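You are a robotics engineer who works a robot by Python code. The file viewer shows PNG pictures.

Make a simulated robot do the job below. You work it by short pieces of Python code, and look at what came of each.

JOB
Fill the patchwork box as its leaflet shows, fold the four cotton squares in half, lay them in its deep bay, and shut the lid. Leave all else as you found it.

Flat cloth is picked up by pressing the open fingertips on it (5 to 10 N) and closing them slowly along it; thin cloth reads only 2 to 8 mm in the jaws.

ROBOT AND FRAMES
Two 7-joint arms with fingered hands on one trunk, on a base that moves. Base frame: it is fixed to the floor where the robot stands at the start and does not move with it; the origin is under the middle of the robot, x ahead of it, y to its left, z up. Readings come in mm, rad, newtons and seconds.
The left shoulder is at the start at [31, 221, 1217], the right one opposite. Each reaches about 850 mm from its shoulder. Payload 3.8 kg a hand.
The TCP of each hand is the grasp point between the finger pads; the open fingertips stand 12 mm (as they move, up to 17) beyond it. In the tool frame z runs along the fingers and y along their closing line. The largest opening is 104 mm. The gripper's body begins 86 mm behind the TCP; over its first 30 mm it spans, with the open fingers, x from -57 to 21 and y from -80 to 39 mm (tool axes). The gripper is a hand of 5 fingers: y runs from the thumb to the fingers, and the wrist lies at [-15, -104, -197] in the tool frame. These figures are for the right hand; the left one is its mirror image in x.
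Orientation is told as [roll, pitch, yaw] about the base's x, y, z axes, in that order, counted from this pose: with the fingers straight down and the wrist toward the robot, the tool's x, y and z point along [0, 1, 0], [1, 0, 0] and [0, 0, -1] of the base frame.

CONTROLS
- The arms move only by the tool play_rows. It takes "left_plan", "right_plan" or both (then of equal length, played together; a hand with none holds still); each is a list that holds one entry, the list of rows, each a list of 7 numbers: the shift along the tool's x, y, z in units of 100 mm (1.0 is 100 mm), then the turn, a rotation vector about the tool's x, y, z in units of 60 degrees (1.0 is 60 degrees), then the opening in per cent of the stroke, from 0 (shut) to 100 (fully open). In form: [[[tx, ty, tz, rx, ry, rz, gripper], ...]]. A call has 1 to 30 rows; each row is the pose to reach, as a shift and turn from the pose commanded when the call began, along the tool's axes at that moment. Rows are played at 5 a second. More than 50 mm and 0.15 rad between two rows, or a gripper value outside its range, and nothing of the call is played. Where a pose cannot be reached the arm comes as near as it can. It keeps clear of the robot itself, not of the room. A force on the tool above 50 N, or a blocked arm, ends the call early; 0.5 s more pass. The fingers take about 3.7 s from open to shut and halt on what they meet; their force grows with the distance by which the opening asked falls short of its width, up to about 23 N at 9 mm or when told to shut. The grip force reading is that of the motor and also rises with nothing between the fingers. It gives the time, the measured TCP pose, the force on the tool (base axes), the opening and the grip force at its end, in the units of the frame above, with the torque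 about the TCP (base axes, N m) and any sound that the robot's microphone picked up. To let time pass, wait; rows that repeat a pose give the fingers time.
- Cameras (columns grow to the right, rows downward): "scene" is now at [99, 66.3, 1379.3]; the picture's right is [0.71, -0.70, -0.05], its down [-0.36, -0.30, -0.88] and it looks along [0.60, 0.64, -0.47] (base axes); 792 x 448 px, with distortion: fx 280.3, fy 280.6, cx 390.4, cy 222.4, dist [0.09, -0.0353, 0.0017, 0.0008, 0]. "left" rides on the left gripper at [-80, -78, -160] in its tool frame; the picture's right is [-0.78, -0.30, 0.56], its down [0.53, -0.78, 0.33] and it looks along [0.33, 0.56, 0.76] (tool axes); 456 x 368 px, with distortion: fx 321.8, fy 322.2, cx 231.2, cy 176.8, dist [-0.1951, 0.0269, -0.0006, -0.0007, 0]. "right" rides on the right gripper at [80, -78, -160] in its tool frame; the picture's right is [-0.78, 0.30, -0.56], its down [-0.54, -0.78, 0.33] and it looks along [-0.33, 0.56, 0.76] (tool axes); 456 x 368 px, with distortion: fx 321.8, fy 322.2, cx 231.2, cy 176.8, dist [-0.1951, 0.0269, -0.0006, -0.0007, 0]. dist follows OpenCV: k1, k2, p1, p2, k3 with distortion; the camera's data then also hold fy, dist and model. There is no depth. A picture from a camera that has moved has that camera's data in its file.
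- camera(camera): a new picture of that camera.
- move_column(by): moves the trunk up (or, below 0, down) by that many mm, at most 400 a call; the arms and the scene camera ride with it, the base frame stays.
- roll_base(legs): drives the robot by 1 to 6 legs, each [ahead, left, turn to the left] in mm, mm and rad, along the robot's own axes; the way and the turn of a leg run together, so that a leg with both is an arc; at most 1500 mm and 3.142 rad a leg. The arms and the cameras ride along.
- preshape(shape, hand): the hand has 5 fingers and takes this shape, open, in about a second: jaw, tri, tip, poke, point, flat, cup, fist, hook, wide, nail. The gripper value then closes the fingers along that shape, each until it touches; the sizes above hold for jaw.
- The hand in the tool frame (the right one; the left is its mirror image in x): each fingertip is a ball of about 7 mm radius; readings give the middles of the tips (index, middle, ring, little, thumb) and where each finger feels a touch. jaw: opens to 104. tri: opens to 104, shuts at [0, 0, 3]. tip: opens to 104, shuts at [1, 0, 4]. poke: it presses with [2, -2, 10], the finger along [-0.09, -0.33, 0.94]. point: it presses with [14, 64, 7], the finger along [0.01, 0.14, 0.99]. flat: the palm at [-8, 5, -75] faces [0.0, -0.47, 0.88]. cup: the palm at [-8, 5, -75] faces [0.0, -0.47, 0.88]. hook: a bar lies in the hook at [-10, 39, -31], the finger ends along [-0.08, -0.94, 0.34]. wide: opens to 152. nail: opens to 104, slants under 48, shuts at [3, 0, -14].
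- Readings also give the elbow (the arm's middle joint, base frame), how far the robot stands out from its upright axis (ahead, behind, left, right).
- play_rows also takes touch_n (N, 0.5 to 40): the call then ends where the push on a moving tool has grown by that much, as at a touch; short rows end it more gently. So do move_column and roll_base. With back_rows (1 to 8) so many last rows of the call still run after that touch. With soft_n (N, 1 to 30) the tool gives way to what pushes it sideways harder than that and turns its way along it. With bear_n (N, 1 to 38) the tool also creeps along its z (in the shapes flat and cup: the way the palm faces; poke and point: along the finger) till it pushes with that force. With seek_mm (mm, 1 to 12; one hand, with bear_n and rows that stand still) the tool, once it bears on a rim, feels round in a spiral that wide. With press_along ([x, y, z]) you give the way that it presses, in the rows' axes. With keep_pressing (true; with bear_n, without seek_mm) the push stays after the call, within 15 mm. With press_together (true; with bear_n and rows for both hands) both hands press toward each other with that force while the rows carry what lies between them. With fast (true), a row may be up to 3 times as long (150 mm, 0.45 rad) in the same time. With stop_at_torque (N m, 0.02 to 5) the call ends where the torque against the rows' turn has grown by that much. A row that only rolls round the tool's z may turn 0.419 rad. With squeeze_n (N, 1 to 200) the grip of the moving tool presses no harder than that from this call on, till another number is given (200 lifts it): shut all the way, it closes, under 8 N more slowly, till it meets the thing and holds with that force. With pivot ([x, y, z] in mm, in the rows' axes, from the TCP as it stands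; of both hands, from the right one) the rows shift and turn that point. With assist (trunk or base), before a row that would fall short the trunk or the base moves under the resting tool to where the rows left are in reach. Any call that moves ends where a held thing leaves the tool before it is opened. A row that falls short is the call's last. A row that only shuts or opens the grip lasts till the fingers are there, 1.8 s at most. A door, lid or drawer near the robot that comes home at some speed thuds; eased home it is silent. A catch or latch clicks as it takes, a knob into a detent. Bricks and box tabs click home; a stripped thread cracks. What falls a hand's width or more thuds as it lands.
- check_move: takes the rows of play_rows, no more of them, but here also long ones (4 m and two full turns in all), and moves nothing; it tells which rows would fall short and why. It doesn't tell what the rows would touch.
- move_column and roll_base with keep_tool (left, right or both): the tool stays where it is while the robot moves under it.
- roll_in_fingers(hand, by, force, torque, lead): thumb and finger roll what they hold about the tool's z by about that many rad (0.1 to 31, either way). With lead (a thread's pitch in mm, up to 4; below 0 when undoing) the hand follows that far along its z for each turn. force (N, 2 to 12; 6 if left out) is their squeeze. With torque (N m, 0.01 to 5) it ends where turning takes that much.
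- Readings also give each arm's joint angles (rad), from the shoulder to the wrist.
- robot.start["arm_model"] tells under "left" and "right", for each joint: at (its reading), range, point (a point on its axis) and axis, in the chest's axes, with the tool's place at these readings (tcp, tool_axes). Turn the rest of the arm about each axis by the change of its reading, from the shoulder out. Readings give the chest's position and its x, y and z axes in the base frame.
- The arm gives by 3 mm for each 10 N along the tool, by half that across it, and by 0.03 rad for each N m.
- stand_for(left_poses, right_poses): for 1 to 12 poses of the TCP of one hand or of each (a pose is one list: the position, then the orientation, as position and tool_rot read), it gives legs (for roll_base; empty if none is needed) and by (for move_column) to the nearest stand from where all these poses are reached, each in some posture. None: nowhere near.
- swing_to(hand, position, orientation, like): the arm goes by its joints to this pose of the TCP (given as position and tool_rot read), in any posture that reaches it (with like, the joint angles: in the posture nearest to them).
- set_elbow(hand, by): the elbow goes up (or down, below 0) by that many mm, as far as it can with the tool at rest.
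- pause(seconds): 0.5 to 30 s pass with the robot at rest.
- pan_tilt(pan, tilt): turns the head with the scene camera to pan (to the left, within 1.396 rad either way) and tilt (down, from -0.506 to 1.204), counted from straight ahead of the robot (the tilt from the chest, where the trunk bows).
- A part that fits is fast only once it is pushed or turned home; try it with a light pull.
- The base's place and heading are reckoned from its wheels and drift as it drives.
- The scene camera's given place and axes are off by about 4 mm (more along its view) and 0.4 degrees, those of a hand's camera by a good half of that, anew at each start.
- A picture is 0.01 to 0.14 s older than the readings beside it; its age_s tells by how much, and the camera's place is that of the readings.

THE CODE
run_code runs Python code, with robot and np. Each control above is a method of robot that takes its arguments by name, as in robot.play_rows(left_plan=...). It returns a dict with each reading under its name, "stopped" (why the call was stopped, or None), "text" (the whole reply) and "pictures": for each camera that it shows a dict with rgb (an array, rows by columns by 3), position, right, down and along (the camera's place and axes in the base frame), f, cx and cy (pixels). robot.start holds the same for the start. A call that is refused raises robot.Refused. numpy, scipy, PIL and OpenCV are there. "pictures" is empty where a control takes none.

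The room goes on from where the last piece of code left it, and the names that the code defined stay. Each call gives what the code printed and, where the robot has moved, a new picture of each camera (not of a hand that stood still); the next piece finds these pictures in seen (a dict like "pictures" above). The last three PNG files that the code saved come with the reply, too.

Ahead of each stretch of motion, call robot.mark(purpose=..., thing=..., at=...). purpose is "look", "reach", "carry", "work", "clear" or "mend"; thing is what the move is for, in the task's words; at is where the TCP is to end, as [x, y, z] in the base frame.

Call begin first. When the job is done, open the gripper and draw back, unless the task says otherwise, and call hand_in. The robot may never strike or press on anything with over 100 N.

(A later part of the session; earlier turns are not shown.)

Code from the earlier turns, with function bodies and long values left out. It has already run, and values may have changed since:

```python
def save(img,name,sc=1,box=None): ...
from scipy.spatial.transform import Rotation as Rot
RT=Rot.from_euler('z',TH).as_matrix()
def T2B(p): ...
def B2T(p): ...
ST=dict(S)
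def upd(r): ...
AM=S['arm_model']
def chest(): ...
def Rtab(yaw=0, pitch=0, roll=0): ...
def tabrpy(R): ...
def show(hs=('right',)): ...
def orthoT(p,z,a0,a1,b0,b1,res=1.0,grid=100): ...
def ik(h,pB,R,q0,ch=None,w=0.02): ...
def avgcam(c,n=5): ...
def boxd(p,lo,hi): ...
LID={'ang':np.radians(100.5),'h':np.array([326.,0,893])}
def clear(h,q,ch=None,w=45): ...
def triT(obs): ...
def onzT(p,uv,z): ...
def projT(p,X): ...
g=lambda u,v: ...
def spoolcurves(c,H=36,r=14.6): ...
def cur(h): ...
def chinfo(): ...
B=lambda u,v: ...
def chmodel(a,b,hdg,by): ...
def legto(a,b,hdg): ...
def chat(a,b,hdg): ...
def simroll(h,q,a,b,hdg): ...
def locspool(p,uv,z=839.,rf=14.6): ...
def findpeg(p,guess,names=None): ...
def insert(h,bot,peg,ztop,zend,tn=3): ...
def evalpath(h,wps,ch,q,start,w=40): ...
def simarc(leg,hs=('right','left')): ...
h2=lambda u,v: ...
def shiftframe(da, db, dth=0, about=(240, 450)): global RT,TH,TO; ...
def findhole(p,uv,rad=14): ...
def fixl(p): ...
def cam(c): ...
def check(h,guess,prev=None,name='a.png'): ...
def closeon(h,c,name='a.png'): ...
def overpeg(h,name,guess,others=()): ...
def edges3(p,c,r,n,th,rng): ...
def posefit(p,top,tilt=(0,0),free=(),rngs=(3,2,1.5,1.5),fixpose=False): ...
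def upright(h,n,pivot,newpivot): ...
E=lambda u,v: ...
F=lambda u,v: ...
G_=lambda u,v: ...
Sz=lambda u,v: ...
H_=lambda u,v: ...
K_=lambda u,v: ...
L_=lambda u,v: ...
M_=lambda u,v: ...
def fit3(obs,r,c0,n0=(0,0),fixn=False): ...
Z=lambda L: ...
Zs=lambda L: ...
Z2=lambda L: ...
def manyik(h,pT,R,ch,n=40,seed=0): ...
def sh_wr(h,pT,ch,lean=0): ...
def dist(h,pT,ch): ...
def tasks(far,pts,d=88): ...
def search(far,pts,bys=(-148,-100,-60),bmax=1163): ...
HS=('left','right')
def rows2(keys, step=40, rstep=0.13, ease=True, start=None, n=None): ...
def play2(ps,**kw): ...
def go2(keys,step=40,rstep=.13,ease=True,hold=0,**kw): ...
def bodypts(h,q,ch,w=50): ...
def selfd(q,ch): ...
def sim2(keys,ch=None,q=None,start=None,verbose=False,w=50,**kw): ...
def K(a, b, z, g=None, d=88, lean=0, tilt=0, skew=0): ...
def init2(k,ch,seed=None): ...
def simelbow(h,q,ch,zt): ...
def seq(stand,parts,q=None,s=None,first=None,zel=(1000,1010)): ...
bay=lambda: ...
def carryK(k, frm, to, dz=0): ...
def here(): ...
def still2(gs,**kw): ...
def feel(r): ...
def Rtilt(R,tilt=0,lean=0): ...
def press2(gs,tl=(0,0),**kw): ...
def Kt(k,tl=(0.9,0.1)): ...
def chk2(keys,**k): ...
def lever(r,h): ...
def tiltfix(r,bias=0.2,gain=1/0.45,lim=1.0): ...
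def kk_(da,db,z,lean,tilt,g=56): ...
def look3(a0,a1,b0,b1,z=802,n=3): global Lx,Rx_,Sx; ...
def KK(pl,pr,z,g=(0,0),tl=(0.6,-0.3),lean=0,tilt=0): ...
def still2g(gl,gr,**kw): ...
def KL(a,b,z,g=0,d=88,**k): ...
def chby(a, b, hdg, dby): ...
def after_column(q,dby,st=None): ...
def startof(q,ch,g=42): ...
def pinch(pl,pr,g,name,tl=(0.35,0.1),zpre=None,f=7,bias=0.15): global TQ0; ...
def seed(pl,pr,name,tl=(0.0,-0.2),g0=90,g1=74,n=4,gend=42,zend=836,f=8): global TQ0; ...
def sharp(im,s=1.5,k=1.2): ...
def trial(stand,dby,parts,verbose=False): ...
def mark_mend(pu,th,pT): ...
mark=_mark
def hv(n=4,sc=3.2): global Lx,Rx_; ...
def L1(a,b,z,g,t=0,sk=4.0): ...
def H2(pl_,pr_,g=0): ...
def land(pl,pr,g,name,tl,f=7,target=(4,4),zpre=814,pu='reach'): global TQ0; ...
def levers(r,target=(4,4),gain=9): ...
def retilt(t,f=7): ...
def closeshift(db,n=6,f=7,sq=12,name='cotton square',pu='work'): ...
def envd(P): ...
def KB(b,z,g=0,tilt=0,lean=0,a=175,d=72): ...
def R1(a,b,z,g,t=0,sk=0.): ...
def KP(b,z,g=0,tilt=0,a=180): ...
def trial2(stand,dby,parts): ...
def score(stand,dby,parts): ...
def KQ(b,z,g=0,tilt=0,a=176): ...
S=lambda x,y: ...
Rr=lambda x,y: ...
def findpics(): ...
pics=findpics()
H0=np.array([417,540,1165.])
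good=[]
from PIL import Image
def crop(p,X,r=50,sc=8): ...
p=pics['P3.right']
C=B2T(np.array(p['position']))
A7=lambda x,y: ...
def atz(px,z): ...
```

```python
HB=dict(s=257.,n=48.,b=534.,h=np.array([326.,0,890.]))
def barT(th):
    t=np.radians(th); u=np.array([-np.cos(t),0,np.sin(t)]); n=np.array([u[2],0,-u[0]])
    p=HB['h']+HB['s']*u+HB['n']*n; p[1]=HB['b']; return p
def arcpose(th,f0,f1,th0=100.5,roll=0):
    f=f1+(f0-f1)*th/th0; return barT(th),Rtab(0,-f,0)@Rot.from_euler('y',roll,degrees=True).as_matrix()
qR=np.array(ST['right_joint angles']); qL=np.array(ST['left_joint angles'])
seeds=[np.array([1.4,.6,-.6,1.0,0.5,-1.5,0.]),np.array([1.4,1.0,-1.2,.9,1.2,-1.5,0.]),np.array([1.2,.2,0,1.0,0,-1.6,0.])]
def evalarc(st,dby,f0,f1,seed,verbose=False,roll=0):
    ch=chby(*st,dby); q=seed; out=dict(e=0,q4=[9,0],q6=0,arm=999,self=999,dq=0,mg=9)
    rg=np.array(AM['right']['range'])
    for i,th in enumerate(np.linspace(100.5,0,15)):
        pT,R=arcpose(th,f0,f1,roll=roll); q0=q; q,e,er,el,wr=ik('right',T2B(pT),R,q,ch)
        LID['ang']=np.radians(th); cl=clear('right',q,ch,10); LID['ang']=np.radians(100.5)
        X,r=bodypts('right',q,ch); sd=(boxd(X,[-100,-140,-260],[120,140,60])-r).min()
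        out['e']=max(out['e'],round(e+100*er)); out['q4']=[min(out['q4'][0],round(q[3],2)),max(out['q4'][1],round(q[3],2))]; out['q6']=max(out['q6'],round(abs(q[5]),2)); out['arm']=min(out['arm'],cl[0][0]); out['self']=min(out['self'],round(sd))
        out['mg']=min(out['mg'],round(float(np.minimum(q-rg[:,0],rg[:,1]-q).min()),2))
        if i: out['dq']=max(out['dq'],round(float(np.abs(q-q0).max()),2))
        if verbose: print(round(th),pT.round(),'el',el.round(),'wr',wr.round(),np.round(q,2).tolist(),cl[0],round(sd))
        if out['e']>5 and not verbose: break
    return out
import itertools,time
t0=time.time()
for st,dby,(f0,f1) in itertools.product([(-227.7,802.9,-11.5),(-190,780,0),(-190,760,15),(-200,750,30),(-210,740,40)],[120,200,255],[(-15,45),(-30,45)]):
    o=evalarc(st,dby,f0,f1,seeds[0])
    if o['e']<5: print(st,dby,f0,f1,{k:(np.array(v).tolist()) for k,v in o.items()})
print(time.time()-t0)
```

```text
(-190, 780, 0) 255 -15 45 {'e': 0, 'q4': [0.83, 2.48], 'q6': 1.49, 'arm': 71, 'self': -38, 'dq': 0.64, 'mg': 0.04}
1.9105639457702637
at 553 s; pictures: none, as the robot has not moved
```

```python
evalarc((-190,780,0),255,-15,45,seeds[0],True)
print()
evalarc((-200,750,30),255,-30,45,seeds[0],True)
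ch=chby(-200,750,30,255); print(B2T(ch[0]), [B2T(ch[1]@np.array(AM['right']['point'][i])+ch[0]).round() for i in range(2)])
ch=chest(); print([B2T(ch[1]@np.array(AM['right']['point'][i])+ch[0]).round() for i in range(2)])
```

```text
100 [ 420.  534. 1134.] el [  48.  476. 1299.] wr [ 370.  519. 1352.] [1.01, 0.34, -0.63, 0.83, 0.65, -1.42, 0.19] (71, 'lid') 67
93 [ 389.  534. 1144.] el [  17.  438. 1265.] wr [ 323.  519. 1357.] [0.84, 0.48, -0.59, 1.21, 0.66, -1.48, 0.31] (73, 'lid') 81
86 [ 357.  534. 1150.] el [ -14.  408. 1244.] wr [ 275.  519. 1357.] [0.7, 0.59, -0.55, 1.49, 0.66, -1.49, 0.4] (76, 'lid') 93
79 [ 324.  534. 1151.] el [ -47.  383. 1230.] wr [ 227.  519. 1353.] [0.56, 0.69, -0.5, 1.73, 0.64, -1.47, 0.49] (78, 'lid') 104
72 [ 291.  534. 1149.] el [ -83.  360. 1223.] wr [ 180.  519. 1342.] [0.41, 0.78, -0.45, 1.93, 0.62, -1.42, 0.57] (80, 'lid') 114
65 [ 259.  534. 1143.] el [-122.  339. 1223.] wr [ 133.  519. 1327.] [0.24, 0.88, -0.39, 2.11, 0.57, -1.34, 0.66] (82, 'lid') 123
57 [ 228.  534. 1132.] el [-162.  320. 1230.] wr [  89.  519. 1307.] [0.03, 0.98, -0.31, 2.26, 0.48, -1.23, 0.77] (85, 'lid') 131
50 [ 199.  534. 1118.] el [-201.  305. 1243.] wr [  47.  519. 1282.] [-0.21, 1.06, -0.22, 2.37, 0.33, -1.11, 0.9] (87, 'lid') 137
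43 [ 171.  534. 1101.] el [-239.  301. 1252.] wr [   7.  519. 1252.] [-0.49, 1.08, -0.12, 2.45, 0.11, -0.99, 1.02] (90, 'lid') 124
36 [ 146.  534. 1080.] el [-281.  310. 1249.] wr [ -29.  519. 1219.] [-0.73, 1.02, -0.05, 2.48, -0.16, -0.87, 1.11] (92, 'lid') 93
29 [ 124.  534. 1056.] el [-326.  333. 1238.] wr [ -61.  519. 1181.] [-0.9, 0.88, -0.04, 2.45, -0.44, -0.72, 1.19] (95, 'lid') 59
22 [ 105.  534. 1029.] el [-372.  373. 1224.] wr [ -89.  519. 1140.] [-1.0, 0.69, -0.04, 2.38, -0.75, -0.53, 1.28] (98, 'handle') 35
14 [  89.  534. 1000.] el [-414.  446. 1206.] wr [-112.  519. 1097.] [-1.05, 0.39, -0.01, 2.27, -1.14, -0.25, 1.45] (99, 'handle') 45
7 [ 77. 534. 970.] el [-414.  623. 1185.] wr [-131.  519. 1051.] [-0.99, -0.25, 0.24, 2.12, -1.28, 0.35, 1.2] (99, 'handle') -13
0 [ 69. 534. 938.] el [-391.  653. 1176.] wr [-144.  519. 1004.] [-0.91, -0.37, 0.35, 1.95, -1.07, 0.57, 0.91] (100, 'handle') -38

100 [ 420.  534. 1134.] el [ 126.  415. 1279.] wr [ 428.  519. 1357.] [0.61, 0.94, -0.3, 1.22, 0.88, -1.75, 0.39] (83, 'lid') 128
93 [ 389.  534. 1144.] el [  96.  372. 1276.] wr [ 376.  519. 1367.] [0.35, 1.06, -0.17, 1.52, 0.96, -1.71, 0.54] (84, 'lid') 137
86 [ 357.  534. 1150.] el [  64.  334. 1286.] wr [ 323.  519. 1370.] [0.04, 1.17, 0.04, 1.78, 1.01, -1.62, 0.67] (85, 'lid') 145
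79 [ 324.  534. 1151.] el [  29.  312. 1280.] wr [ 270.  519. 1368.] [-0.32, 1.15, 0.35, 2.01, 0.96, -1.58, 0.75] (87, 'lid') 145
72 [ 291.  534. 1149.] el [ -10.  306. 1253.] wr [ 217.  519. 1360.] [-0.52, 1.02, 0.54, 2.21, 0.83, -1.59, 0.77] (89, 'lid') 139
65 [ 259.  534. 1143.] el [ -57.  306. 1230.] wr [ 166.  519. 1346.] [-0.68, 0.87, 0.63, 2.39, 0.69, -1.56, 0.77] (90, 'lid') 129
57 [ 228.  534. 1132.] el [ -79.  267. 1298.] wr [ 135.  516. 1325.] [-1.12, 0.99, 0.84, 2.48, 0.67, -1.3, 0.99] (88, 'handle') 139
50 [ 199.  534. 1118.] el [-108.  272. 1280.] wr [ 122.  508. 1290.] [-1.12, 0.87, 0.73, 2.48, 0.51, -1.18, 0.96] (66, 'handle') 131
43 [ 171.  534. 1101.] el [-182.  301. 1243.] wr [  83.  496. 1231.] [-1.12, 0.59, 0.55, 2.48, 0.2, -0.95, 0.86] (34, 'handle') 104
36 [ 146.  534. 1080.] el [-314.  434. 1209.] wr [   7.  498. 1168.] [-1.12, -0.06, 0.41, 2.48, 0.01, -0.54, 0.39] (30, 'lid') 26
29 [ 124.  534. 1056.] el [-347.  518. 1218.] wr [ -24.  509. 1153.] [-1.12, -0.37, 0.4, 2.48, 0.24, -0.38, -0.1] (50, 'lid') -25
22 [ 105.  534. 1029.] el [-347.  519. 1218.] wr [ -24.  517. 1152.] [-1.12, -0.37, 0.37, 2.48, 0.14, -0.36, -0.02] (58, 'handle') -26
14 [  89.  534. 1000.] el [-347.  520. 1218.] wr [ -48.  515. 1079.] [-1.12, -0.37, 0.35, 2.25, -1.05, 0.02, 1.15] (35, 'handle') -26
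7 [ 77. 534. 970.] el [-347.  520. 1218.] wr [ -90.  516. 1012.] [-1.12, -0.37, 0.32, 2.01, 0.04, 0.4, 0.05] (47, 'handle') -26
0 [ 69. 534. 938.] el [-347.  521. 1218.] wr [-127.  518.  973.] [-1.12, -0.37, 0.31, 1.85, 0.06, 0.65, 0.02] (74, 'handle') -27
[-257.29  714.93 1387.83] [array([-147.,  603., 1393.]), array([-113.,  543., 1393.])]
[array([-199.,  640., 1112.]), array([-213.,  572., 1112.])]
at 553 s; pictures: none, as the robot has not moved
```

```python
DEP=13.
def arcpose(th,f0,f1,th0=100.5,roll=0):
    f=f1+(f0-f1)*th/th0; R=Rtab(0,-f,0)@Rot.from_euler('y',roll,degrees=True).as_matrix()
    return barT(th)+DEP*(RT.T@R[:,2]),R
res=[]
t0=time.time()
for a,b,hd,dby,(f0,f1) in itertools.product([-200],[600,660,720,780,840],[0,10,20,30],[200,255],[(-28,-15),(-28,0),(-28,15)]):
    o=evalarc((a,b,hd),dby,f0,f1,seeds[0])
    if o['e']<5: res.append(((a,b,hd),dby,f0,f1,{k:(np.array(v).tolist()) for k,v in o.items()}))
for r_ in sorted(res,key=lambda r:-r[4]['mg'])[:25]: print(r_)
print(time.time()-t0)
```

```text
((-200, 840, 10), 255, -28, -15, {'e': 0, 'q4': [0.55, 2.29], 'q6': 1.74, 'arm': 68, 'self': 86, 'dq': 0.4, 'mg': 0.22})
((-200, 780, 10), 255, -28, -15, {'e': 0, 'q4': [0.66, 2.34], 'q6': 1.8, 'arm': 68, 'self': 79, 'dq': 0.36, 'mg': 0.17})
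((-200, 720, 10), 255, -28, -15, {'e': 0, 'q4': [0.67, 2.35], 'q6': 1.85, 'arm': 68, 'self': 69, 'dq': 0.35, 'mg': 0.16})
((-200, 600, 10), 255, -28, 15, {'e': 0, 'q4': [0.31, 2.36], 'q6': 1.81, 'arm': 68, 'self': -19, 'dq': 0.63, 'mg': 0.15})
((-200, 600, 10), 255, -28, 0, {'e': 0, 'q4': [0.31, 2.31], 'q6': 1.87, 'arm': 68, 'self': 4, 'dq': 0.6, 'mg': 0.14})
((-200, 660, 10), 255, -28, -15, {'e': 0, 'q4': [0.58, 2.31], 'q6': 1.9, 'arm': 68, 'self': 56, 'dq': 0.39, 'mg': 0.11})
((-200, 660, 10), 255, -28, 0, {'e': 0, 'q4': [0.58, 2.4], 'q6': 1.83, 'arm': 68, 'self': 14, 'dq': 0.42, 'mg': 0.11})
((-200, 600, 20), 255, -28, 0, {'e': 0, 'q4': [0.91, 2.42], 'q6': 1.89, 'arm': 68, 'self': -1, 'dq': 0.29, 'mg': 0.1})
((-200, 840, 10), 255, -28, 0, {'e': 0, 'q4': [0.55, 2.38], 'q6': 1.7, 'arm': 68, 'self': 86, 'dq': 0.44, 'mg': 0.1})
((-200, 660, 20), 255, -28, -15, {'e': 0, 'q4': [1.01, 2.43], 'q6': 1.89, 'arm': 68, 'self': 45, 'dq': 0.25, 'mg': 0.09})
((-200, 600, 10), 255, -28, -15, {'e': 0, 'q4': [0.31, 2.23], 'q6': 1.93, 'arm': 68, 'self': 37, 'dq': 0.56, 'mg': 0.08})
((-200, 780, 10), 255, -28, 0, {'e': 0, 'q4': [0.66, 2.44], 'q6': 1.74, 'arm': 68, 'self': 79, 'dq': 0.39, 'mg': 0.08})
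((-200, 720, 10), 255, -28, 0, {'e': 0, 'q4': [0.67, 2.44], 'q6': 1.79, 'arm': 68, 'self': 49, 'dq': 0.39, 'mg': 0.07})
((-200, 600, 20), 255, -28, -15, {'e': 0, 'q4': [0.91, 2.34], 'q6': 1.95, 'arm': 68, 'self': 35, 'dq': 0.27, 'mg': 0.06})
((-200, 600, 30), 255, -28, -15, {'e': 0, 'q4': [1.21, 2.46], 'q6': 1.93, 'arm': 68, 'self': 22, 'dq': 0.21, 'mg': 0.06})
((-200, 660, 10), 255, -28, 15, {'e': 0, 'q4': [0.58, 2.45], 'q6': 1.78, 'arm': 68, 'self': -12, 'dq': 0.45, 'mg': 0.06})
((-200, 780, 20), 255, -28, -15, {'e': 0, 'q4': [1.04, 2.45], 'q6': 1.76, 'arm': 68, 'self': 101, 'dq': 0.24, 'mg': 0.06})
((-200, 840, 10), 200, -28, -15, {'e': 0, 'q4': [0.82, 2.46], 'q6': 1.9, 'arm': 68, 'self': 96, 'dq': 0.29, 'mg': 0.06})
((-200, 600, 20), 255, -28, 15, {'e': 0, 'q4': [0.91, 2.46], 'q6': 1.84, 'arm': 68, 'self': -25, 'dq': 0.32, 'mg': 0.05})
((-200, 720, 20), 255, -28, -15, {'e': 0, 'q4': [1.05, 2.46], 'q6': 1.82, 'arm': 68, 'self': 82, 'dq': 0.24, 'mg': 0.05})
((-200, 840, 20), 255, -28, -15, {'e': 0, 'q4': [0.98, 2.4], 'q6': 1.7, 'arm': 68, 'self': 87, 'dq': 0.3, 'mg': 0.05})
((-200, 600, 10), 200, -28, -15, {'e': 0, 'q4': [0.73, 2.39], 'q6': 1.98, 'arm': 66, 'self': 51, 'dq': 0.32, 'mg': 0.03})
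((-200, 600, 10), 200, -28, 0, {'e': 0, 'q4': [0.73, 2.48], 'q6': 1.98, 'arm': 67, 'self': 9, 'dq': 0.35, 'mg': 0.03})
((-200, 660, 10), 200, -28, -15, {'e': 0, 'q4': [0.85, 2.48], 'q6': 1.98, 'arm': 68, 'self': 60, 'dq': 0.28, 'mg': 0.03})
((-200, 720, 10), 255, -28, 15, {'e': 3, 'q4': [0.67, 2.48], 'q6': 1.74, 'arm': 68, 'self': 35, 'dq': 0.41, 'mg': 0.03})
7.11375093460083
at 553 s; pictures: none, as the robot has not moved
```

```python
def RH(a,b,z,g,yaw=0,f=0): return (np.array([a,b,z],float),Rtab(yaw,-f,0),g)
out1=[{'right':R1(80,592,865,0,0),'left':(np.array([240,680,962.]),Rtilt(Rtab(-90),-4),28)},
      {'right':RH(88,560,935,18,70),'left':RH(205,750,985,28,-78)},
      {'right':RH(100,460,965,30,25,5),'left':RH(130,860,990,28,-50,10)}]
q1,s1=sim2(out1,w=30,step=35,verbose=True)
q2=after_column(q1,255); print({h:np.round(q2[h],2).tolist() for h in HS})
STD=(-202,820,12)
ch2=chby(*STD,255); s2=startof(q2,ch2,30)
for h in HS: print(h,B2T(s2[h][0]).round(),tabrpy(s2[h][1]),clear(h,q2[h],ch2))
print(legto(*STD))
pre=[{'right':RH(330,560,1245,30,12,-10)},{'right':RH(430,534,1232,30,0,-22)}]
q3,s3=sim2(pre,ch=ch2,q=q2,start=s2,w=30,verbose=True)
evalarc(STD,255,-25,-15,q3['right'],True)
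```

```text
0 [[244.0, 673.0, 956.0], [150.0, 1029.0, 1009.0], ((61, 'lid'), (47, 'lid', 14)), [79.0, 593.0, 846.0], [-178.0, 314.0, 978.0], ((79, 'tray'), (13, 'tray', 2))] (97, 69, 135)
1 [[236.0, 689.0, 967.0], [146.0, 1048.0, 1005.0], ((76, 'lid'), (57, 'lid', 14)), [81.0, 590.0, 879.0], [-174.0, 309.0, 988.0], ((113, 'tray'), (24, 'tray', 2))] (88, 75, 136)
2 [[223.0, 715.0, 977.0], [138.0, 1078.0, 1001.0], ((105, 'lid'), (70, 'lid', 14)), [84.0, 579.0, 910.0], [-182.0, 301.0, 1005.0], ((142, 'box'), (35, 'tray', 2))] (94, 85, 140)
3 [[209.0, 743.0, 984.0], [126.0, 1108.0, 997.0], ((125, 'table'), (84, 'lid', 14)), [87.0, 564.0, 932.0], [-194.0, 293.0, 1024.0], ((162, 'box'), (46, 'tray', 2))] (117, 96, 136)
4 [[196.0, 765.0, 986.0], [112.0, 1136.0, 994.0], ((122, 'table'), (92, 'box', 0)), [90.0, 550.0, 941.0], [-215.0, 285.0, 1049.0], ((169, 'box'), (53, 'tray', 2))] (135, 105, 134)
5 [[184.0, 786.0, 987.0], [95.0, 1162.0, 994.0], ((122, 'table'), (100, 'box', 0)), [92.0, 536.0, 949.0], [-241.0, 280.0, 1098.0], ((175, 'box'), (60, 'tray', 2))] (160, 114, 132)
6 [[171.0, 805.0, 988.0], [75.0, 1189.0, 997.0], ((125, 'table'), (110, 'box', 0)), [94.0, 520.0, 955.0], [-249.0, 288.0, 1049.0], ((179, 'box'), (66, 'tray', 2))] (190, 95, 133)
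7 [[159.0, 823.0, 989.0], [58.0, 1191.0, 975.0], ((103, 'table'), (121, 'box', 0)), [96.0, 504.0, 960.0], [-258.0, 296.0, 1024.0], ((182, 'box'), (71, 'tray', 2))] (224, 81, 134)
8 [[147.0, 840.0, 990.0], [52.0, 1089.0, 892.0], ((19, 'table'), (134, 'box', 0)), [98.0, 487.0, 963.0], [-266.0, 303.0, 1007.0], ((184, 'box'), (74, 'tray', 2))] (259, 79, 137)
9 [[135.0, 854.0, 990.0], [52.0, 1094.0, 894.0], ((22, 'table'), (146, 'box', 0)), [99.0, 469.0, 965.0], [-274.0, 311.0, 994.0], ((185, 'box'), (75, 'tray', 2))] (295, 81, 142)
10 [[130.0, 860.0, 990.0], [53.0, 1100.0, 897.0], ((25, 'table'), (152, 'box', 0)), [100.0, 460.0, 965.0], [-277.0, 314.0, 989.0], ((185, 'box'), (75, 'tray', 2))] (312, 84, 143)
   left {'e': 46, 'arm': (19, 'table'), 'hand': (47, 'lid', 14), 'q4': [1.68, 2.48], 'q6': 1.98, 'dq': 0.46, 'el': [53.0, 1100.0, 897.0]} [0.69, 0.46, -0.06, 2.48, 1.08, -1.98, 0.23]
   right {'e': 0, 'arm': (79, 'tray'), 'hand': (13, 'tray', 2), 'q4': [2.24, 2.42], 'q6': 1.43, 'dq': 0.31, 'el': [-277.0, 314.0, 989.0]} [-0.11, 1.08, 0.62, 2.42, 1.48, -1.37, -0.04]
   self [ 88  69 132] rows 11
{'left': [0.47, 0.46, -0.17, 2.18, 0.98, -1.82, 0.06], 'right': [0.16, 1.3, -0.1, 2.12, 1.49, -1.15, -0.05]}
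left [ 146. 1026. 1272.] [-28.93  -5.08  -3.22] ((342, 'table'), (343, 'lid', 3))
right [ 235.  636. 1233.] [48.5 -5.  -0. ] ((225, 'lid'), (113, 'lid', 4))
[25.948848689380675, 17.102869619968047, 0.4108652381980153]
0 [[146.0, 1026.0, 1272.0], [-128.0, 1186.0, 1194.0], ((342, 'table'), (349, 'lid', 3)), [239.0, 627.0, 1236.0], [-73.0, 332.0, 1328.0], ((227, 'lid'), (114, 'lid', 4))] (324, 82, 150)
1 [[146.0, 1026.0, 1272.0], [-128.0, 1186.0, 1194.0], ((342, 'table'), (349, 'lid', 3)), [251.0, 611.0, 1241.0], [-65.0, 336.0, 1328.0], ((226, 'lid'), (103, 'lid', 4))] (347, 82, 149)
2 [[146.0, 1026.0, 1272.0], [-128.0, 1186.0, 1194.0], ((342, 'table'), (349, 'lid', 3)), [267.0, 596.0, 1243.0], [-50.0, 345.0, 1321.0], ((221, 'lid'), (89, 'lid', 4))] (356, 82, 146)
3 [[146.0, 1026.0, 1272.0], [-128.0, 1186.0, 1194.0], ((342, 'table'), (349, 'lid', 3)), [288.0, 582.0, 1245.0], [-30.0, 358.0, 1314.0], ((212, 'lid'), (73, 'lid', 4))] (355, 82, 143)
4 [[146.0, 1026.0, 1272.0], [-128.0, 1186.0, 1194.0], ((342, 'table'), (349, 'lid', 3)), [311.0, 569.0, 1245.0], [-9.0, 375.0, 1310.0], ((202, 'lid'), (59, 'lid', 4))] (358, 82, 137)
5 [[146.0, 1026.0, 1272.0], [-128.0, 1186.0, 1194.0], ((342, 'table'), (349, 'lid', 3)), [337.0, 557.0, 1245.0], [15.0, 396.0, 1311.0], ((192, 'lid'), (45, 'lid', 1))] (366, 82, 131)
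6 [[146.0, 1026.0, 1272.0], [-128.0, 1186.0, 1194.0], ((342, 'table'), (349, 'lid', 3)), [374.0, 546.0, 1241.0], [48.0, 430.0, 1320.0], ((179, 'lid'), (38, 'lid', 0))] (389, 82, 119)
7 [[146.0, 1026.0, 1272.0], [-128.0, 1186.0, 1194.0], ((342, 'table'), (349, 'lid', 3)), [413.0, 537.0, 1235.0], [78.0, 471.0, 1343.0], ((174, 'lid'), (46, 'lid', 2))] (406, 82, 105)
8 [[146.0, 1026.0, 1272.0], [-128.0, 1186.0, 1194.0], ((342, 'table'), (349, 'lid', 3)), [430.0, 534.0, 1232.0], [91.0, 497.0, 1362.0], ((175, 'lid'), (47, 'lid', 2))] (393, 82, 97)
   left {'e': 0, 'arm': (342, 'table'), 'hand': (349, 'lid', 3), 'q4': [2.18, 2.18], 'q6': 1.82, 'dq': 0, 'el': [-128.0, 1186.0, 1194.0]} [0.47, 0.46, -0.17, 2.18, 0.98, -1.82, 0.06]
   right {'e': 0, 'arm': (174, 'lid'), 'hand': (38, 'lid', 0), 'q4': [0.76, 2.11], 'q6': 1.7, 'dq': 0.36, 'el': [91.0, 497.0, 1362.0]} [1.22, 0.62, -0.7, 0.76, 0.84, -1.65, 0.13]
   self [324  82  97] rows 9
100 [ 415.  534. 1122.] el [  77.  488. 1311.] wr [ 403.  519. 1345.] [1.0, 0.64, -0.69, 0.81, 0.86, -1.52, 0.16] (66, 'lid') 98
93 [ 383.  534. 1132.] el [  53.  452. 1295.] wr [ 369.  519. 1355.] [0.87, 0.77, -0.65, 1.1, 0.91, -1.59, 0.28] (71, 'lid') 111
86 [ 351.  534. 1138.] el [  28.  422. 1287.] wr [ 335.  519. 1360.] [0.76, 0.88, -0.6, 1.33, 0.96, -1.62, 0.37] (76, 'lid') 121
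79 [ 319.  534. 1139.] el [   3.  397. 1285.] wr [ 299.  519. 1362.] [0.64, 0.98, -0.55, 1.53, 1.02, -1.62, 0.46] (82, 'lid') 129
72 [ 286.  534. 1137.] el [ -23.  373. 1290.] wr [ 264.  519. 1359.] [0.51, 1.09, -0.5, 1.7, 1.07, -1.59, 0.54] (85, 'handle') 137
65 [ 254.  534. 1131.] el [ -49.  350. 1304.] wr [ 229.  519. 1352.] [0.37, 1.2, -0.44, 1.85, 1.13, -1.52, 0.62] (86, 'handle') 144
57 [ 223.  534. 1120.] el [ -74.  331. 1330.] wr [ 196.  519. 1342.] [0.21, 1.34, -0.39, 1.98, 1.18, -1.41, 0.71] (88, 'handle') 150
50 [ 194.  534. 1106.] el [ -92.  317. 1376.] wr [ 163.  519. 1327.] [0.03, 1.53, -0.35, 2.1, 1.23, -1.22, 0.81] (90, 'handle') 154
43 [ 167.  534. 1088.] el [ -99.  317. 1426.] wr [ 133.  519. 1309.] [-0.07, 1.72, -0.41, 2.2, 1.23, -1.01, 0.93] (92, 'handle') 154
36 [ 142.  534. 1067.] el [-101.  320. 1448.] wr [ 106.  519. 1287.] [-0.09, 1.81, -0.51, 2.27, 1.14, -0.88, 1.05] (94, 'handle') 152
29 [ 120.  534. 1043.] el [-102.  320. 1452.] wr [  81.  519. 1263.] [-0.11, 1.83, -0.61, 2.32, 0.99, -0.81, 1.17] (97, 'handle') 152
22 [ 101.  534. 1017.] el [-101.  319. 1442.] wr [  59.  519. 1236.] [-0.14, 1.8, -0.69, 2.34, 0.81, -0.78, 1.29] (100, 'handle') 153
14 [ 85. 534. 988.] el [-101.  316. 1424.] wr [  41.  519. 1206.] [-0.17, 1.75, -0.76, 2.33, 0.64, -0.77, 1.38] (103, 'handle') 145
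7 [ 73. 534. 957.] el [-102.  314. 1399.] wr [  26.  519. 1175.] [-0.21, 1.67, -0.81, 2.29, 0.48, -0.77, 1.45] (106, 'handle') 131
0 [ 66. 534. 925.] el [-106.  314. 1370.] wr [  16.  519. 1143.] [-0.24, 1.57, -0.85, 2.23, 0.35, -0.76, 1.49] (109, 'handle') 128
at 553 s; pictures: none, as the robot has not moved
```

```python
out1=[{'right':R1(80,592,865,0,0),'left':(np.array([243,675,960.]),Rtilt(Rtab(-90),-5),28)},
      {'right':RH(90,555,935,18,72),'left':RH(228,720,978,28,-88)},
      {'right':RH(112,455,965,30,30,0),'left':RH(205,780,985,28,-85,0)}]
q1,s1=sim2(out1,w=30,step=35)
q2=after_column(q1,255); print({h:np.round(q2[h],2).tolist() for h in HS})
mark('clear','pink cotton square',[112,455,965])
r=go2(out1,step=35)
show(HS)
Sx=avgcam('scene',4); Rx_=avgcam('right',4); Lx=avgcam('left',4)
save(sharp(Sx['rgb'][170:448,460:792]),'s.png',4.5)
save(np.hstack([orthoT(p_,828,20,330,340,730,0.6,50) for p_ in (Sx,Lx)]),'o.png')
```

```text
left {'e': 0, 'arm': (60, 'lid'), 'hand': (45, 'lid', 14), 'q4': [1.67, 2.1], 'q6': 1.56, 'dq': 0.08, 'el': [111.0, 1138.0, 996.0]} [1.13, 0.71, -0.65, 2.1, 1.47, -1.56, -0.15]
   right {'e': 0, 'arm': (78, 'tray'), 'hand': (13, 'tray', 2), 'q4': [2.24, 2.31], 'q6': 1.43, 'dq': 0.27, 'el': [-285.0, 310.0, 1222.0]} [0.59, 1.99, -0.38, 2.31, 2.07, -0.73, -0.28]
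   self [ 89  68 135] rows 11
{'left': [0.96, 0.62, -0.79, 1.73, 1.47, -1.48, -0.36], 'right': [-0.52, 1.95, 0.33, 2.0, 2.04, -0.73, -0.29]}
stopped: None | t 555.5 | base (array([-227.7 ,  802.91]), np.float64(-11.5)) | chest [-206.16  796.59 1118.1 ] | travel [-193.0, 264.0]
left [204.38 779.96 984.7 ] ypr [-85.11  -0.17   0.06] w 30.1 gf 0.1 F [ 0.09 -0.04  0.2 ] elbow [ 111.23 1139.43  996.8 ] q [1.138, 0.719, -0.654, 2.101, 1.475, -1.546, -0.147]
right [112.79 454.91 964.9 ] ypr [30.17  0.17  0.4 ] w 30.2 gf 0.0 F [ 1.39 -0.05  0.7 ] elbow [-283.48  306.55 1214.  ] q [0.609, 1.96, -0.389, 2.299, 2.049, -0.761, -0.269]
at 555 s; pictures: scene, right, left, s.png, o.png
```

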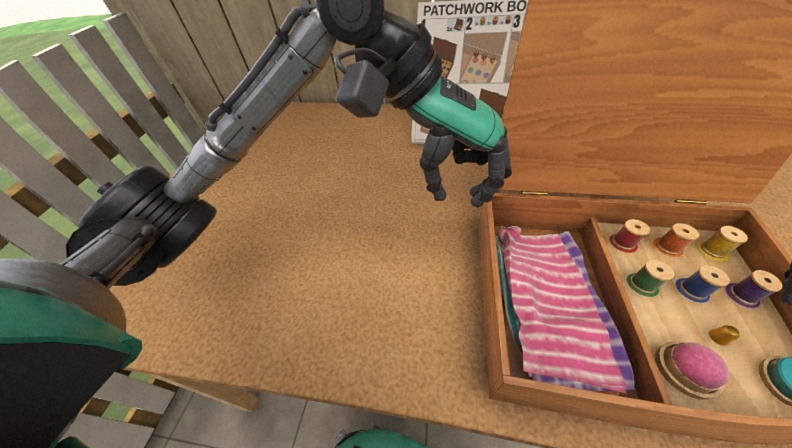

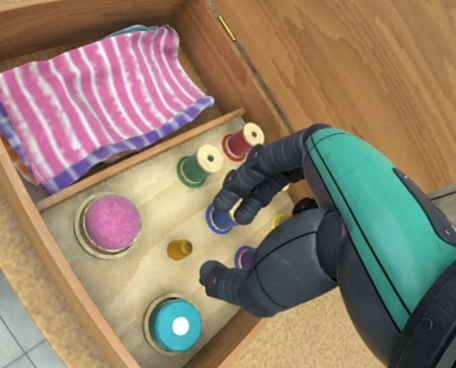

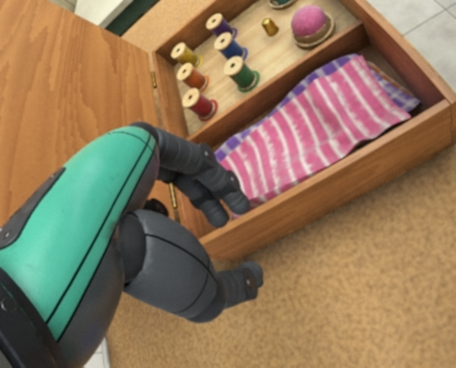

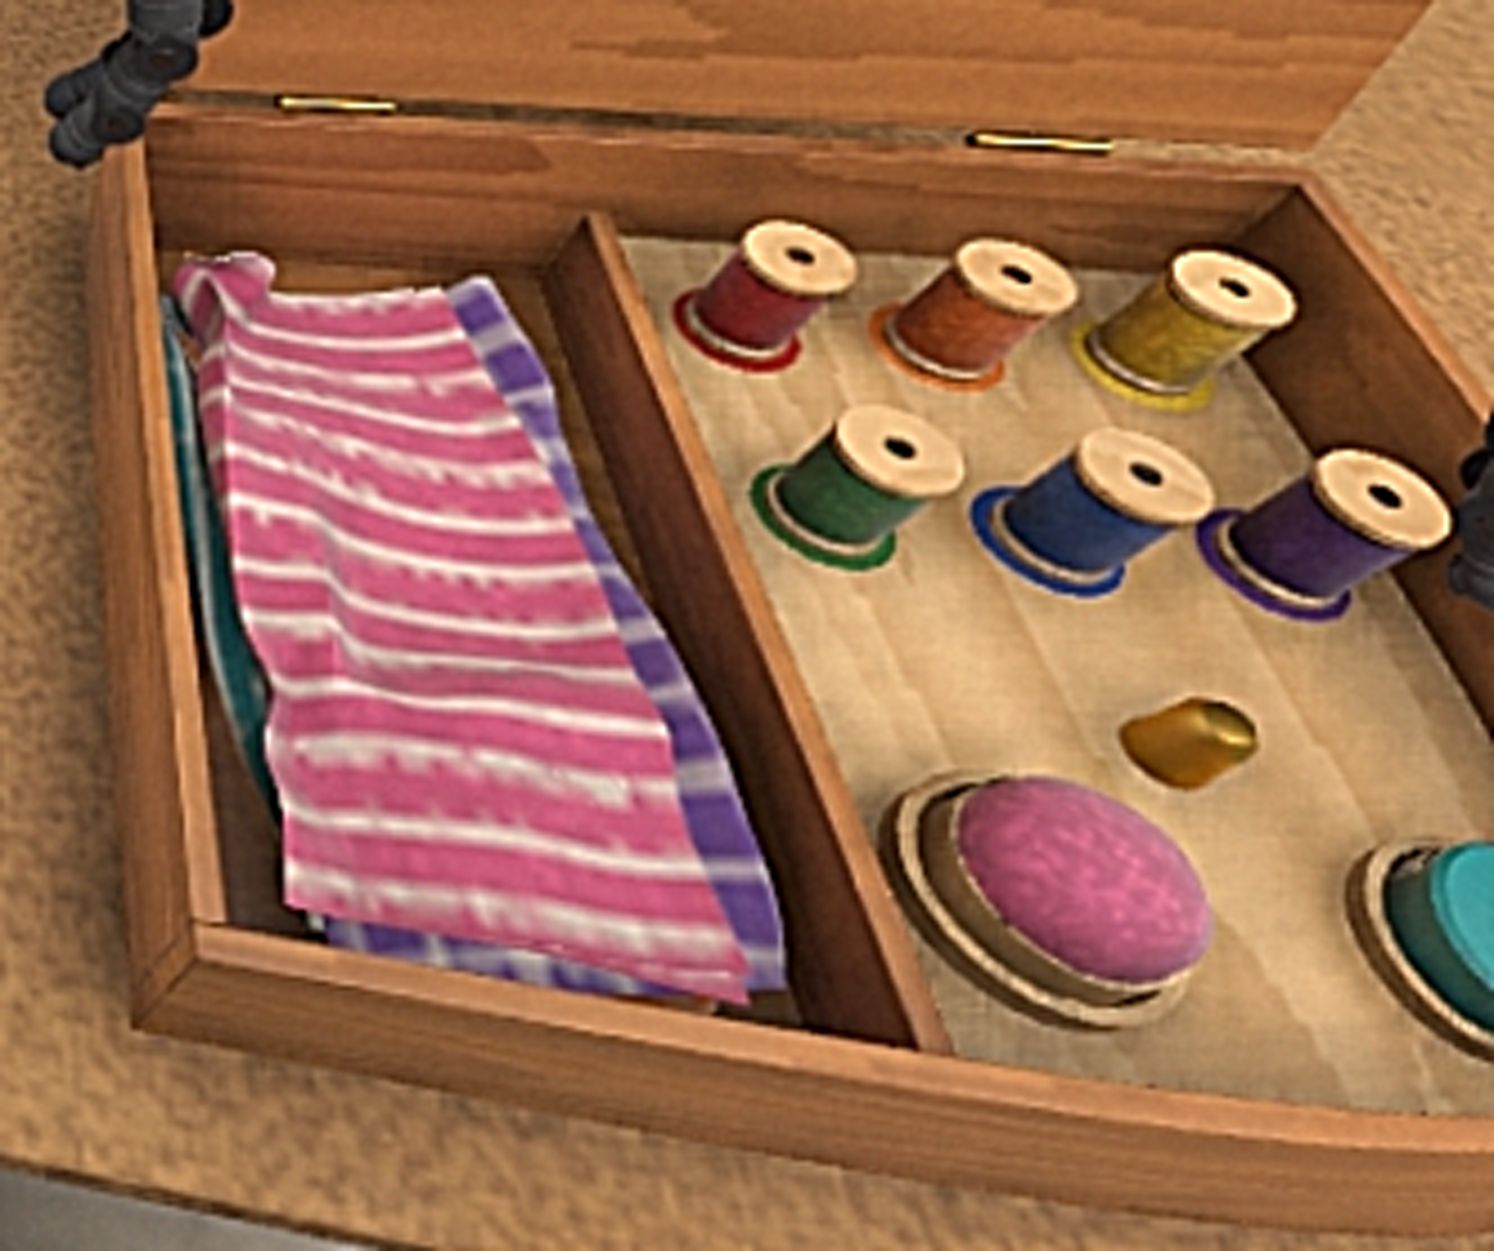

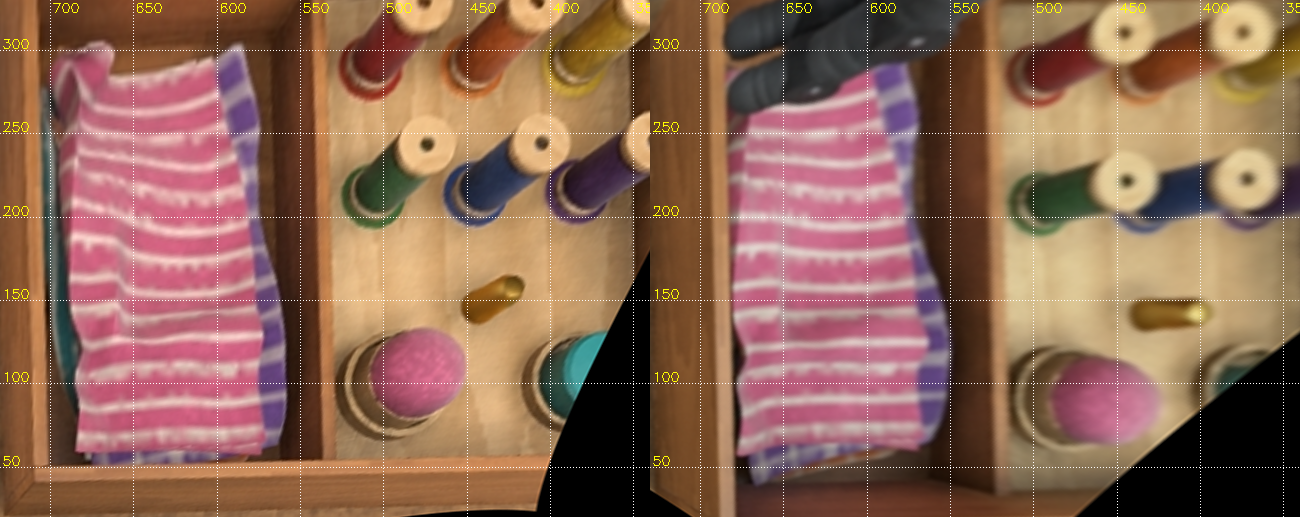

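```python
PH=dict(s=Sx,r=Rx_,l=Lx)
def cropxy(p,x0,y0,w,h,sc): return np.array(Image.fromarray(p['rgb'][y0:y0+h,x0:x0+w]).resize((w*sc,h*sc),Image.BICUBIC))
save(np.hstack([cropxy(Rx_,140,0,120,110,7),cropxy(Lx,120,50,100,110,7)]),'a.png')
save(cropxy(Lx,140,160,100,90,8),'b.png')
save(sharp(Rx_['rgb'][0:368,0:300]),'c.png',3.5)
```

```text
at 555 s; pictures: a.png, b.png, c.png
```

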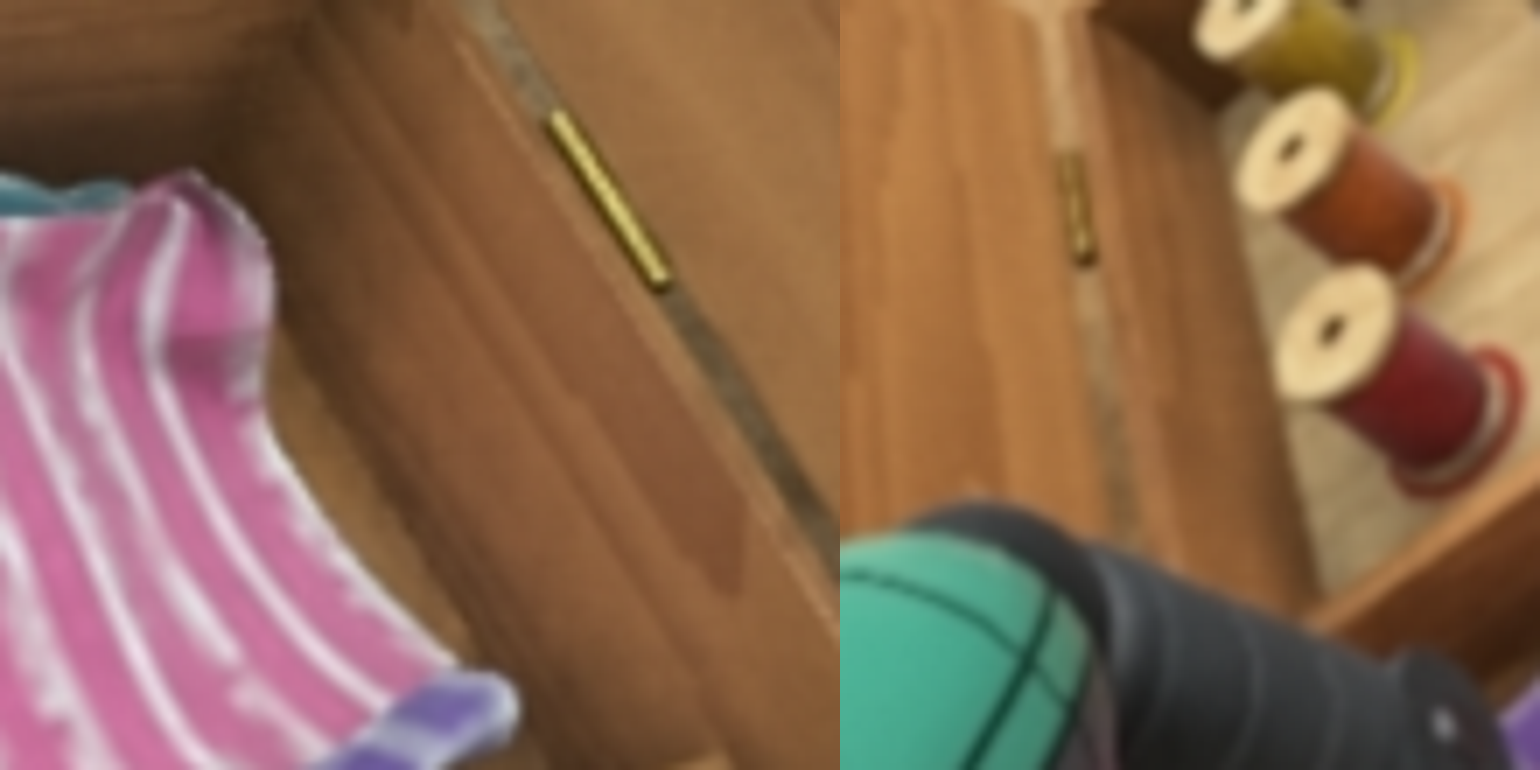

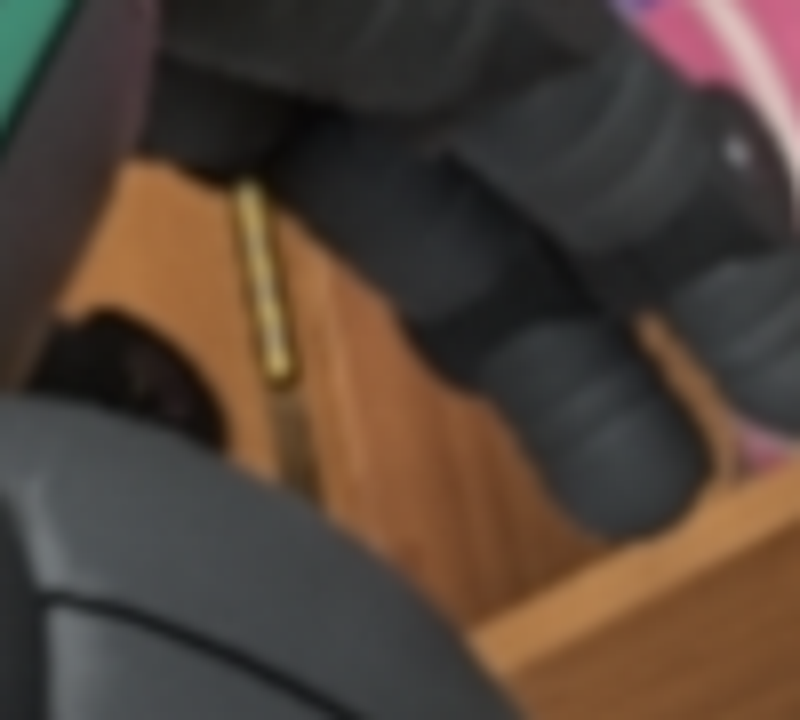

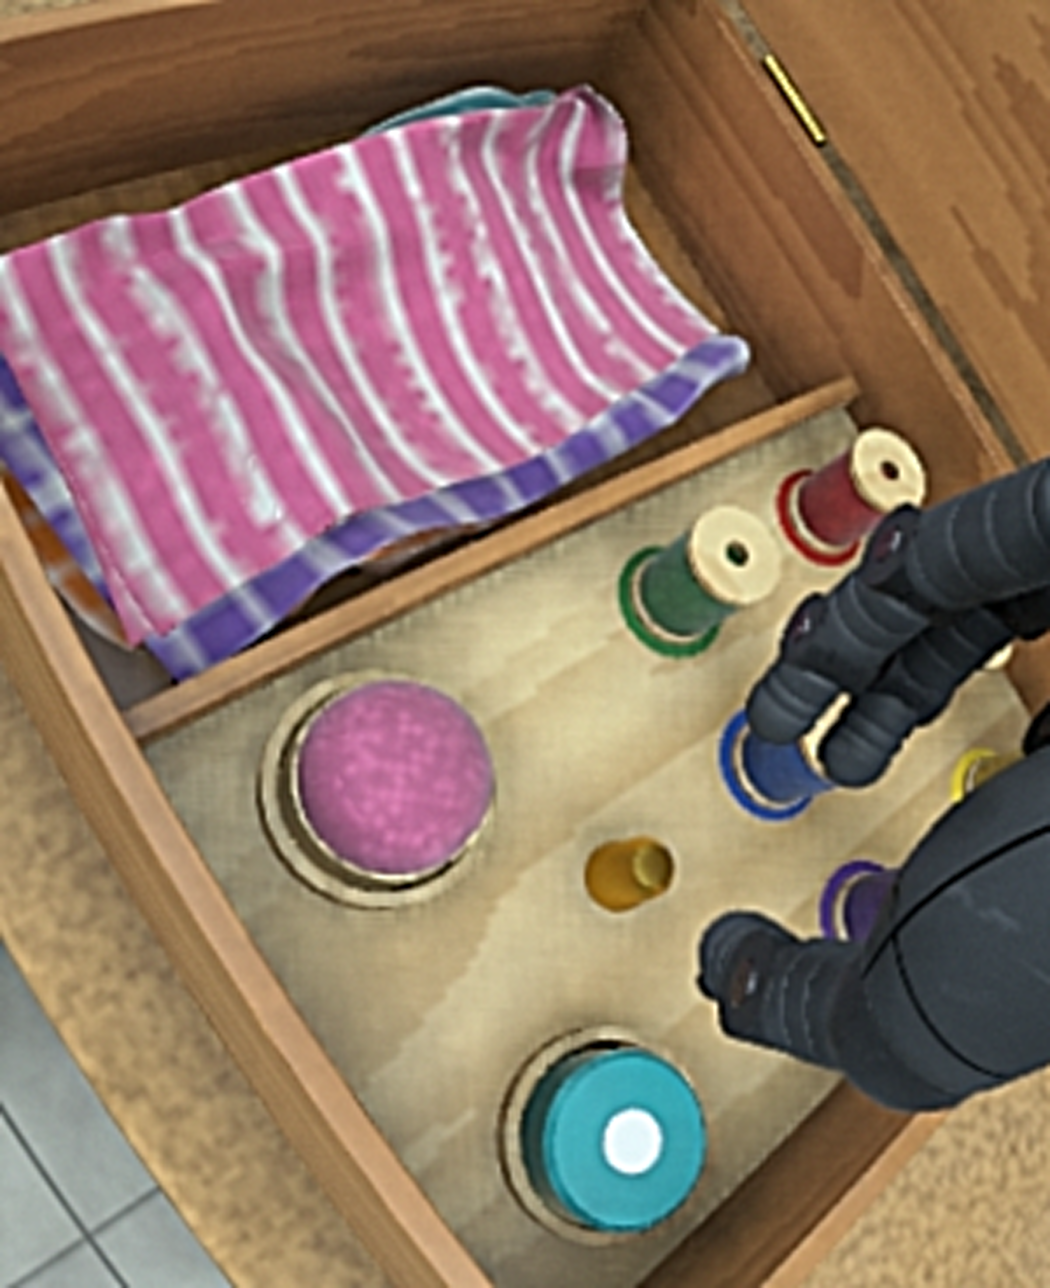

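```python
S45=lambda x,y:(x/4.5+460-.39,y/4.5+170-.39); Ra=lambda x,y:(x/7+140-.43,y/7-.43); La=lambda x,y:((x-840)/7+120-.43,y/7+50-.43); Lb=lambda x,y:(x/8+140-.44,y/8+160-.44)
print('pinL +b end',triT([(Sx,S45(279,102)),(Rx_,Ra(553,113)),(Lx,Lb(279,385))]))
print('pinL -b end',triT([(Sx,S45(395,106)),(Rx_,Ra(662,288))]))
print('pinR +b end',triT([(Sx,S45(972,140)),(Lx,La(1085,262))]))
print('pinR -b end',triT([(Sx,S45(1111,147)),(Lx,La(1070,150))]))
print('pink tip',triT([(Sx,S45(178,268)),(Rx_,Ra(185,175))]),triT([(Sx,S45(255,254)),(Rx_,Ra(268,270))]))
qn={h:np.array(ST[h+'_joint angles']) for h in HS}
q2=after_column(qn,255); ch2=chby(*STD,255); s2=startof(q2,ch2,30)
for h in HS: print(h,B2T(s2[h][0]).round(),tabrpy(s2[h][1]),clear(h,q2[h],ch2))
mark('reach','lid of the patchwork box',B2T(s2['right'][0]))
r=upd(robot.move_column(by=255)); show(HS)
if not r['stopped']:
    r=upd(robot.roll_base(legs=[legto(*STD)])); show(HS)
r=upd(robot.pan_tilt(pan=-0.6,tilt=0.62))
Sx=avgcam('scene',3); save(Sx['rgb'],'s.png',2)
```

```text
pinL +b end (array([330.47, 668.5 , 886.26]), [3.5, 1.3, 2.7])
pinL -b end (array([336.92, 629.78, 881.67]), [1.2, 1.2])
pinR +b end (array([327.2 , 459.49, 894.21]), [0.5, 0.5])
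pinR -b end (array([326.12, 422.38, 896.27]), [0.4, 0.4])
pink tip (array([288.72, 699.58, 835.83]), [2.2, 2.2]) (array([291.82, 672.71, 841.26]), [0.3, 0.3])
left [ 203.  971. 1253.] [-61.65  -0.25   0.1 ] ((388, 'lid'), (259, 'lid', 4))
right [ 249.  636. 1233.] [53.71  0.22  0.35] ((211, 'lid'), (101, 'lid', 4))
stopped: None | t 559.1 | base (array([-227.7 ,  802.91]), np.float64(-11.5)) | chest [-257.4   807.16 1377.4 ] | travel [-448.0, 9.0]
left [ 205.09  780.1  1239.1 ] ypr [-85.22  -0.17   0.17] w 30.1 gf 0.1 F [ 0.09 -0.04  0.3 ] elbow [  70.84 1126.16 1260.1 ] q [0.981, 0.632, -0.674, 1.901, 1.424, -1.55, -0.283]
right [ 112.66  454.86 1218.7 ] ypr [30.29  0.    0.29] w 30.2 gf 0.1 F [ 1.13 -0.15  0.7 ] elbow [-277.08  290.91 1351.  ] q [0.456, 1.45, -0.288, 2.129, 1.658, -1.131, -0.14]
stopped: None | t 561.2 | base (array([-202.7 ,  818.05]), np.float64(11.9)) | chest [-231.45  812.   1377.3 ] | travel [-447.0, 9.0]
left [ 202.86  971.92 1239.  ] ypr [-61.62  -0.23   0.11] w 30.2 gf 0.0 F [0.04 0.09 0.3 ] elbow [ -58.72 1235.8  1260.1 ] q [0.983, 0.632, -0.675, 1.901, 1.424, -1.55, -0.279]
right [ 248.68  637.1  1219.5 ] ypr [53.89 -0.11  0.29] w 30.2 gf 0.1 F [1.25 0.12 0.8 ] elbow [ -43.53  329.52 1351.  ] q [0.457, 1.45, -0.288, 2.129, 1.66, -1.131, -0.14]
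at 563 s; pictures: scene, right, left, s.png
```

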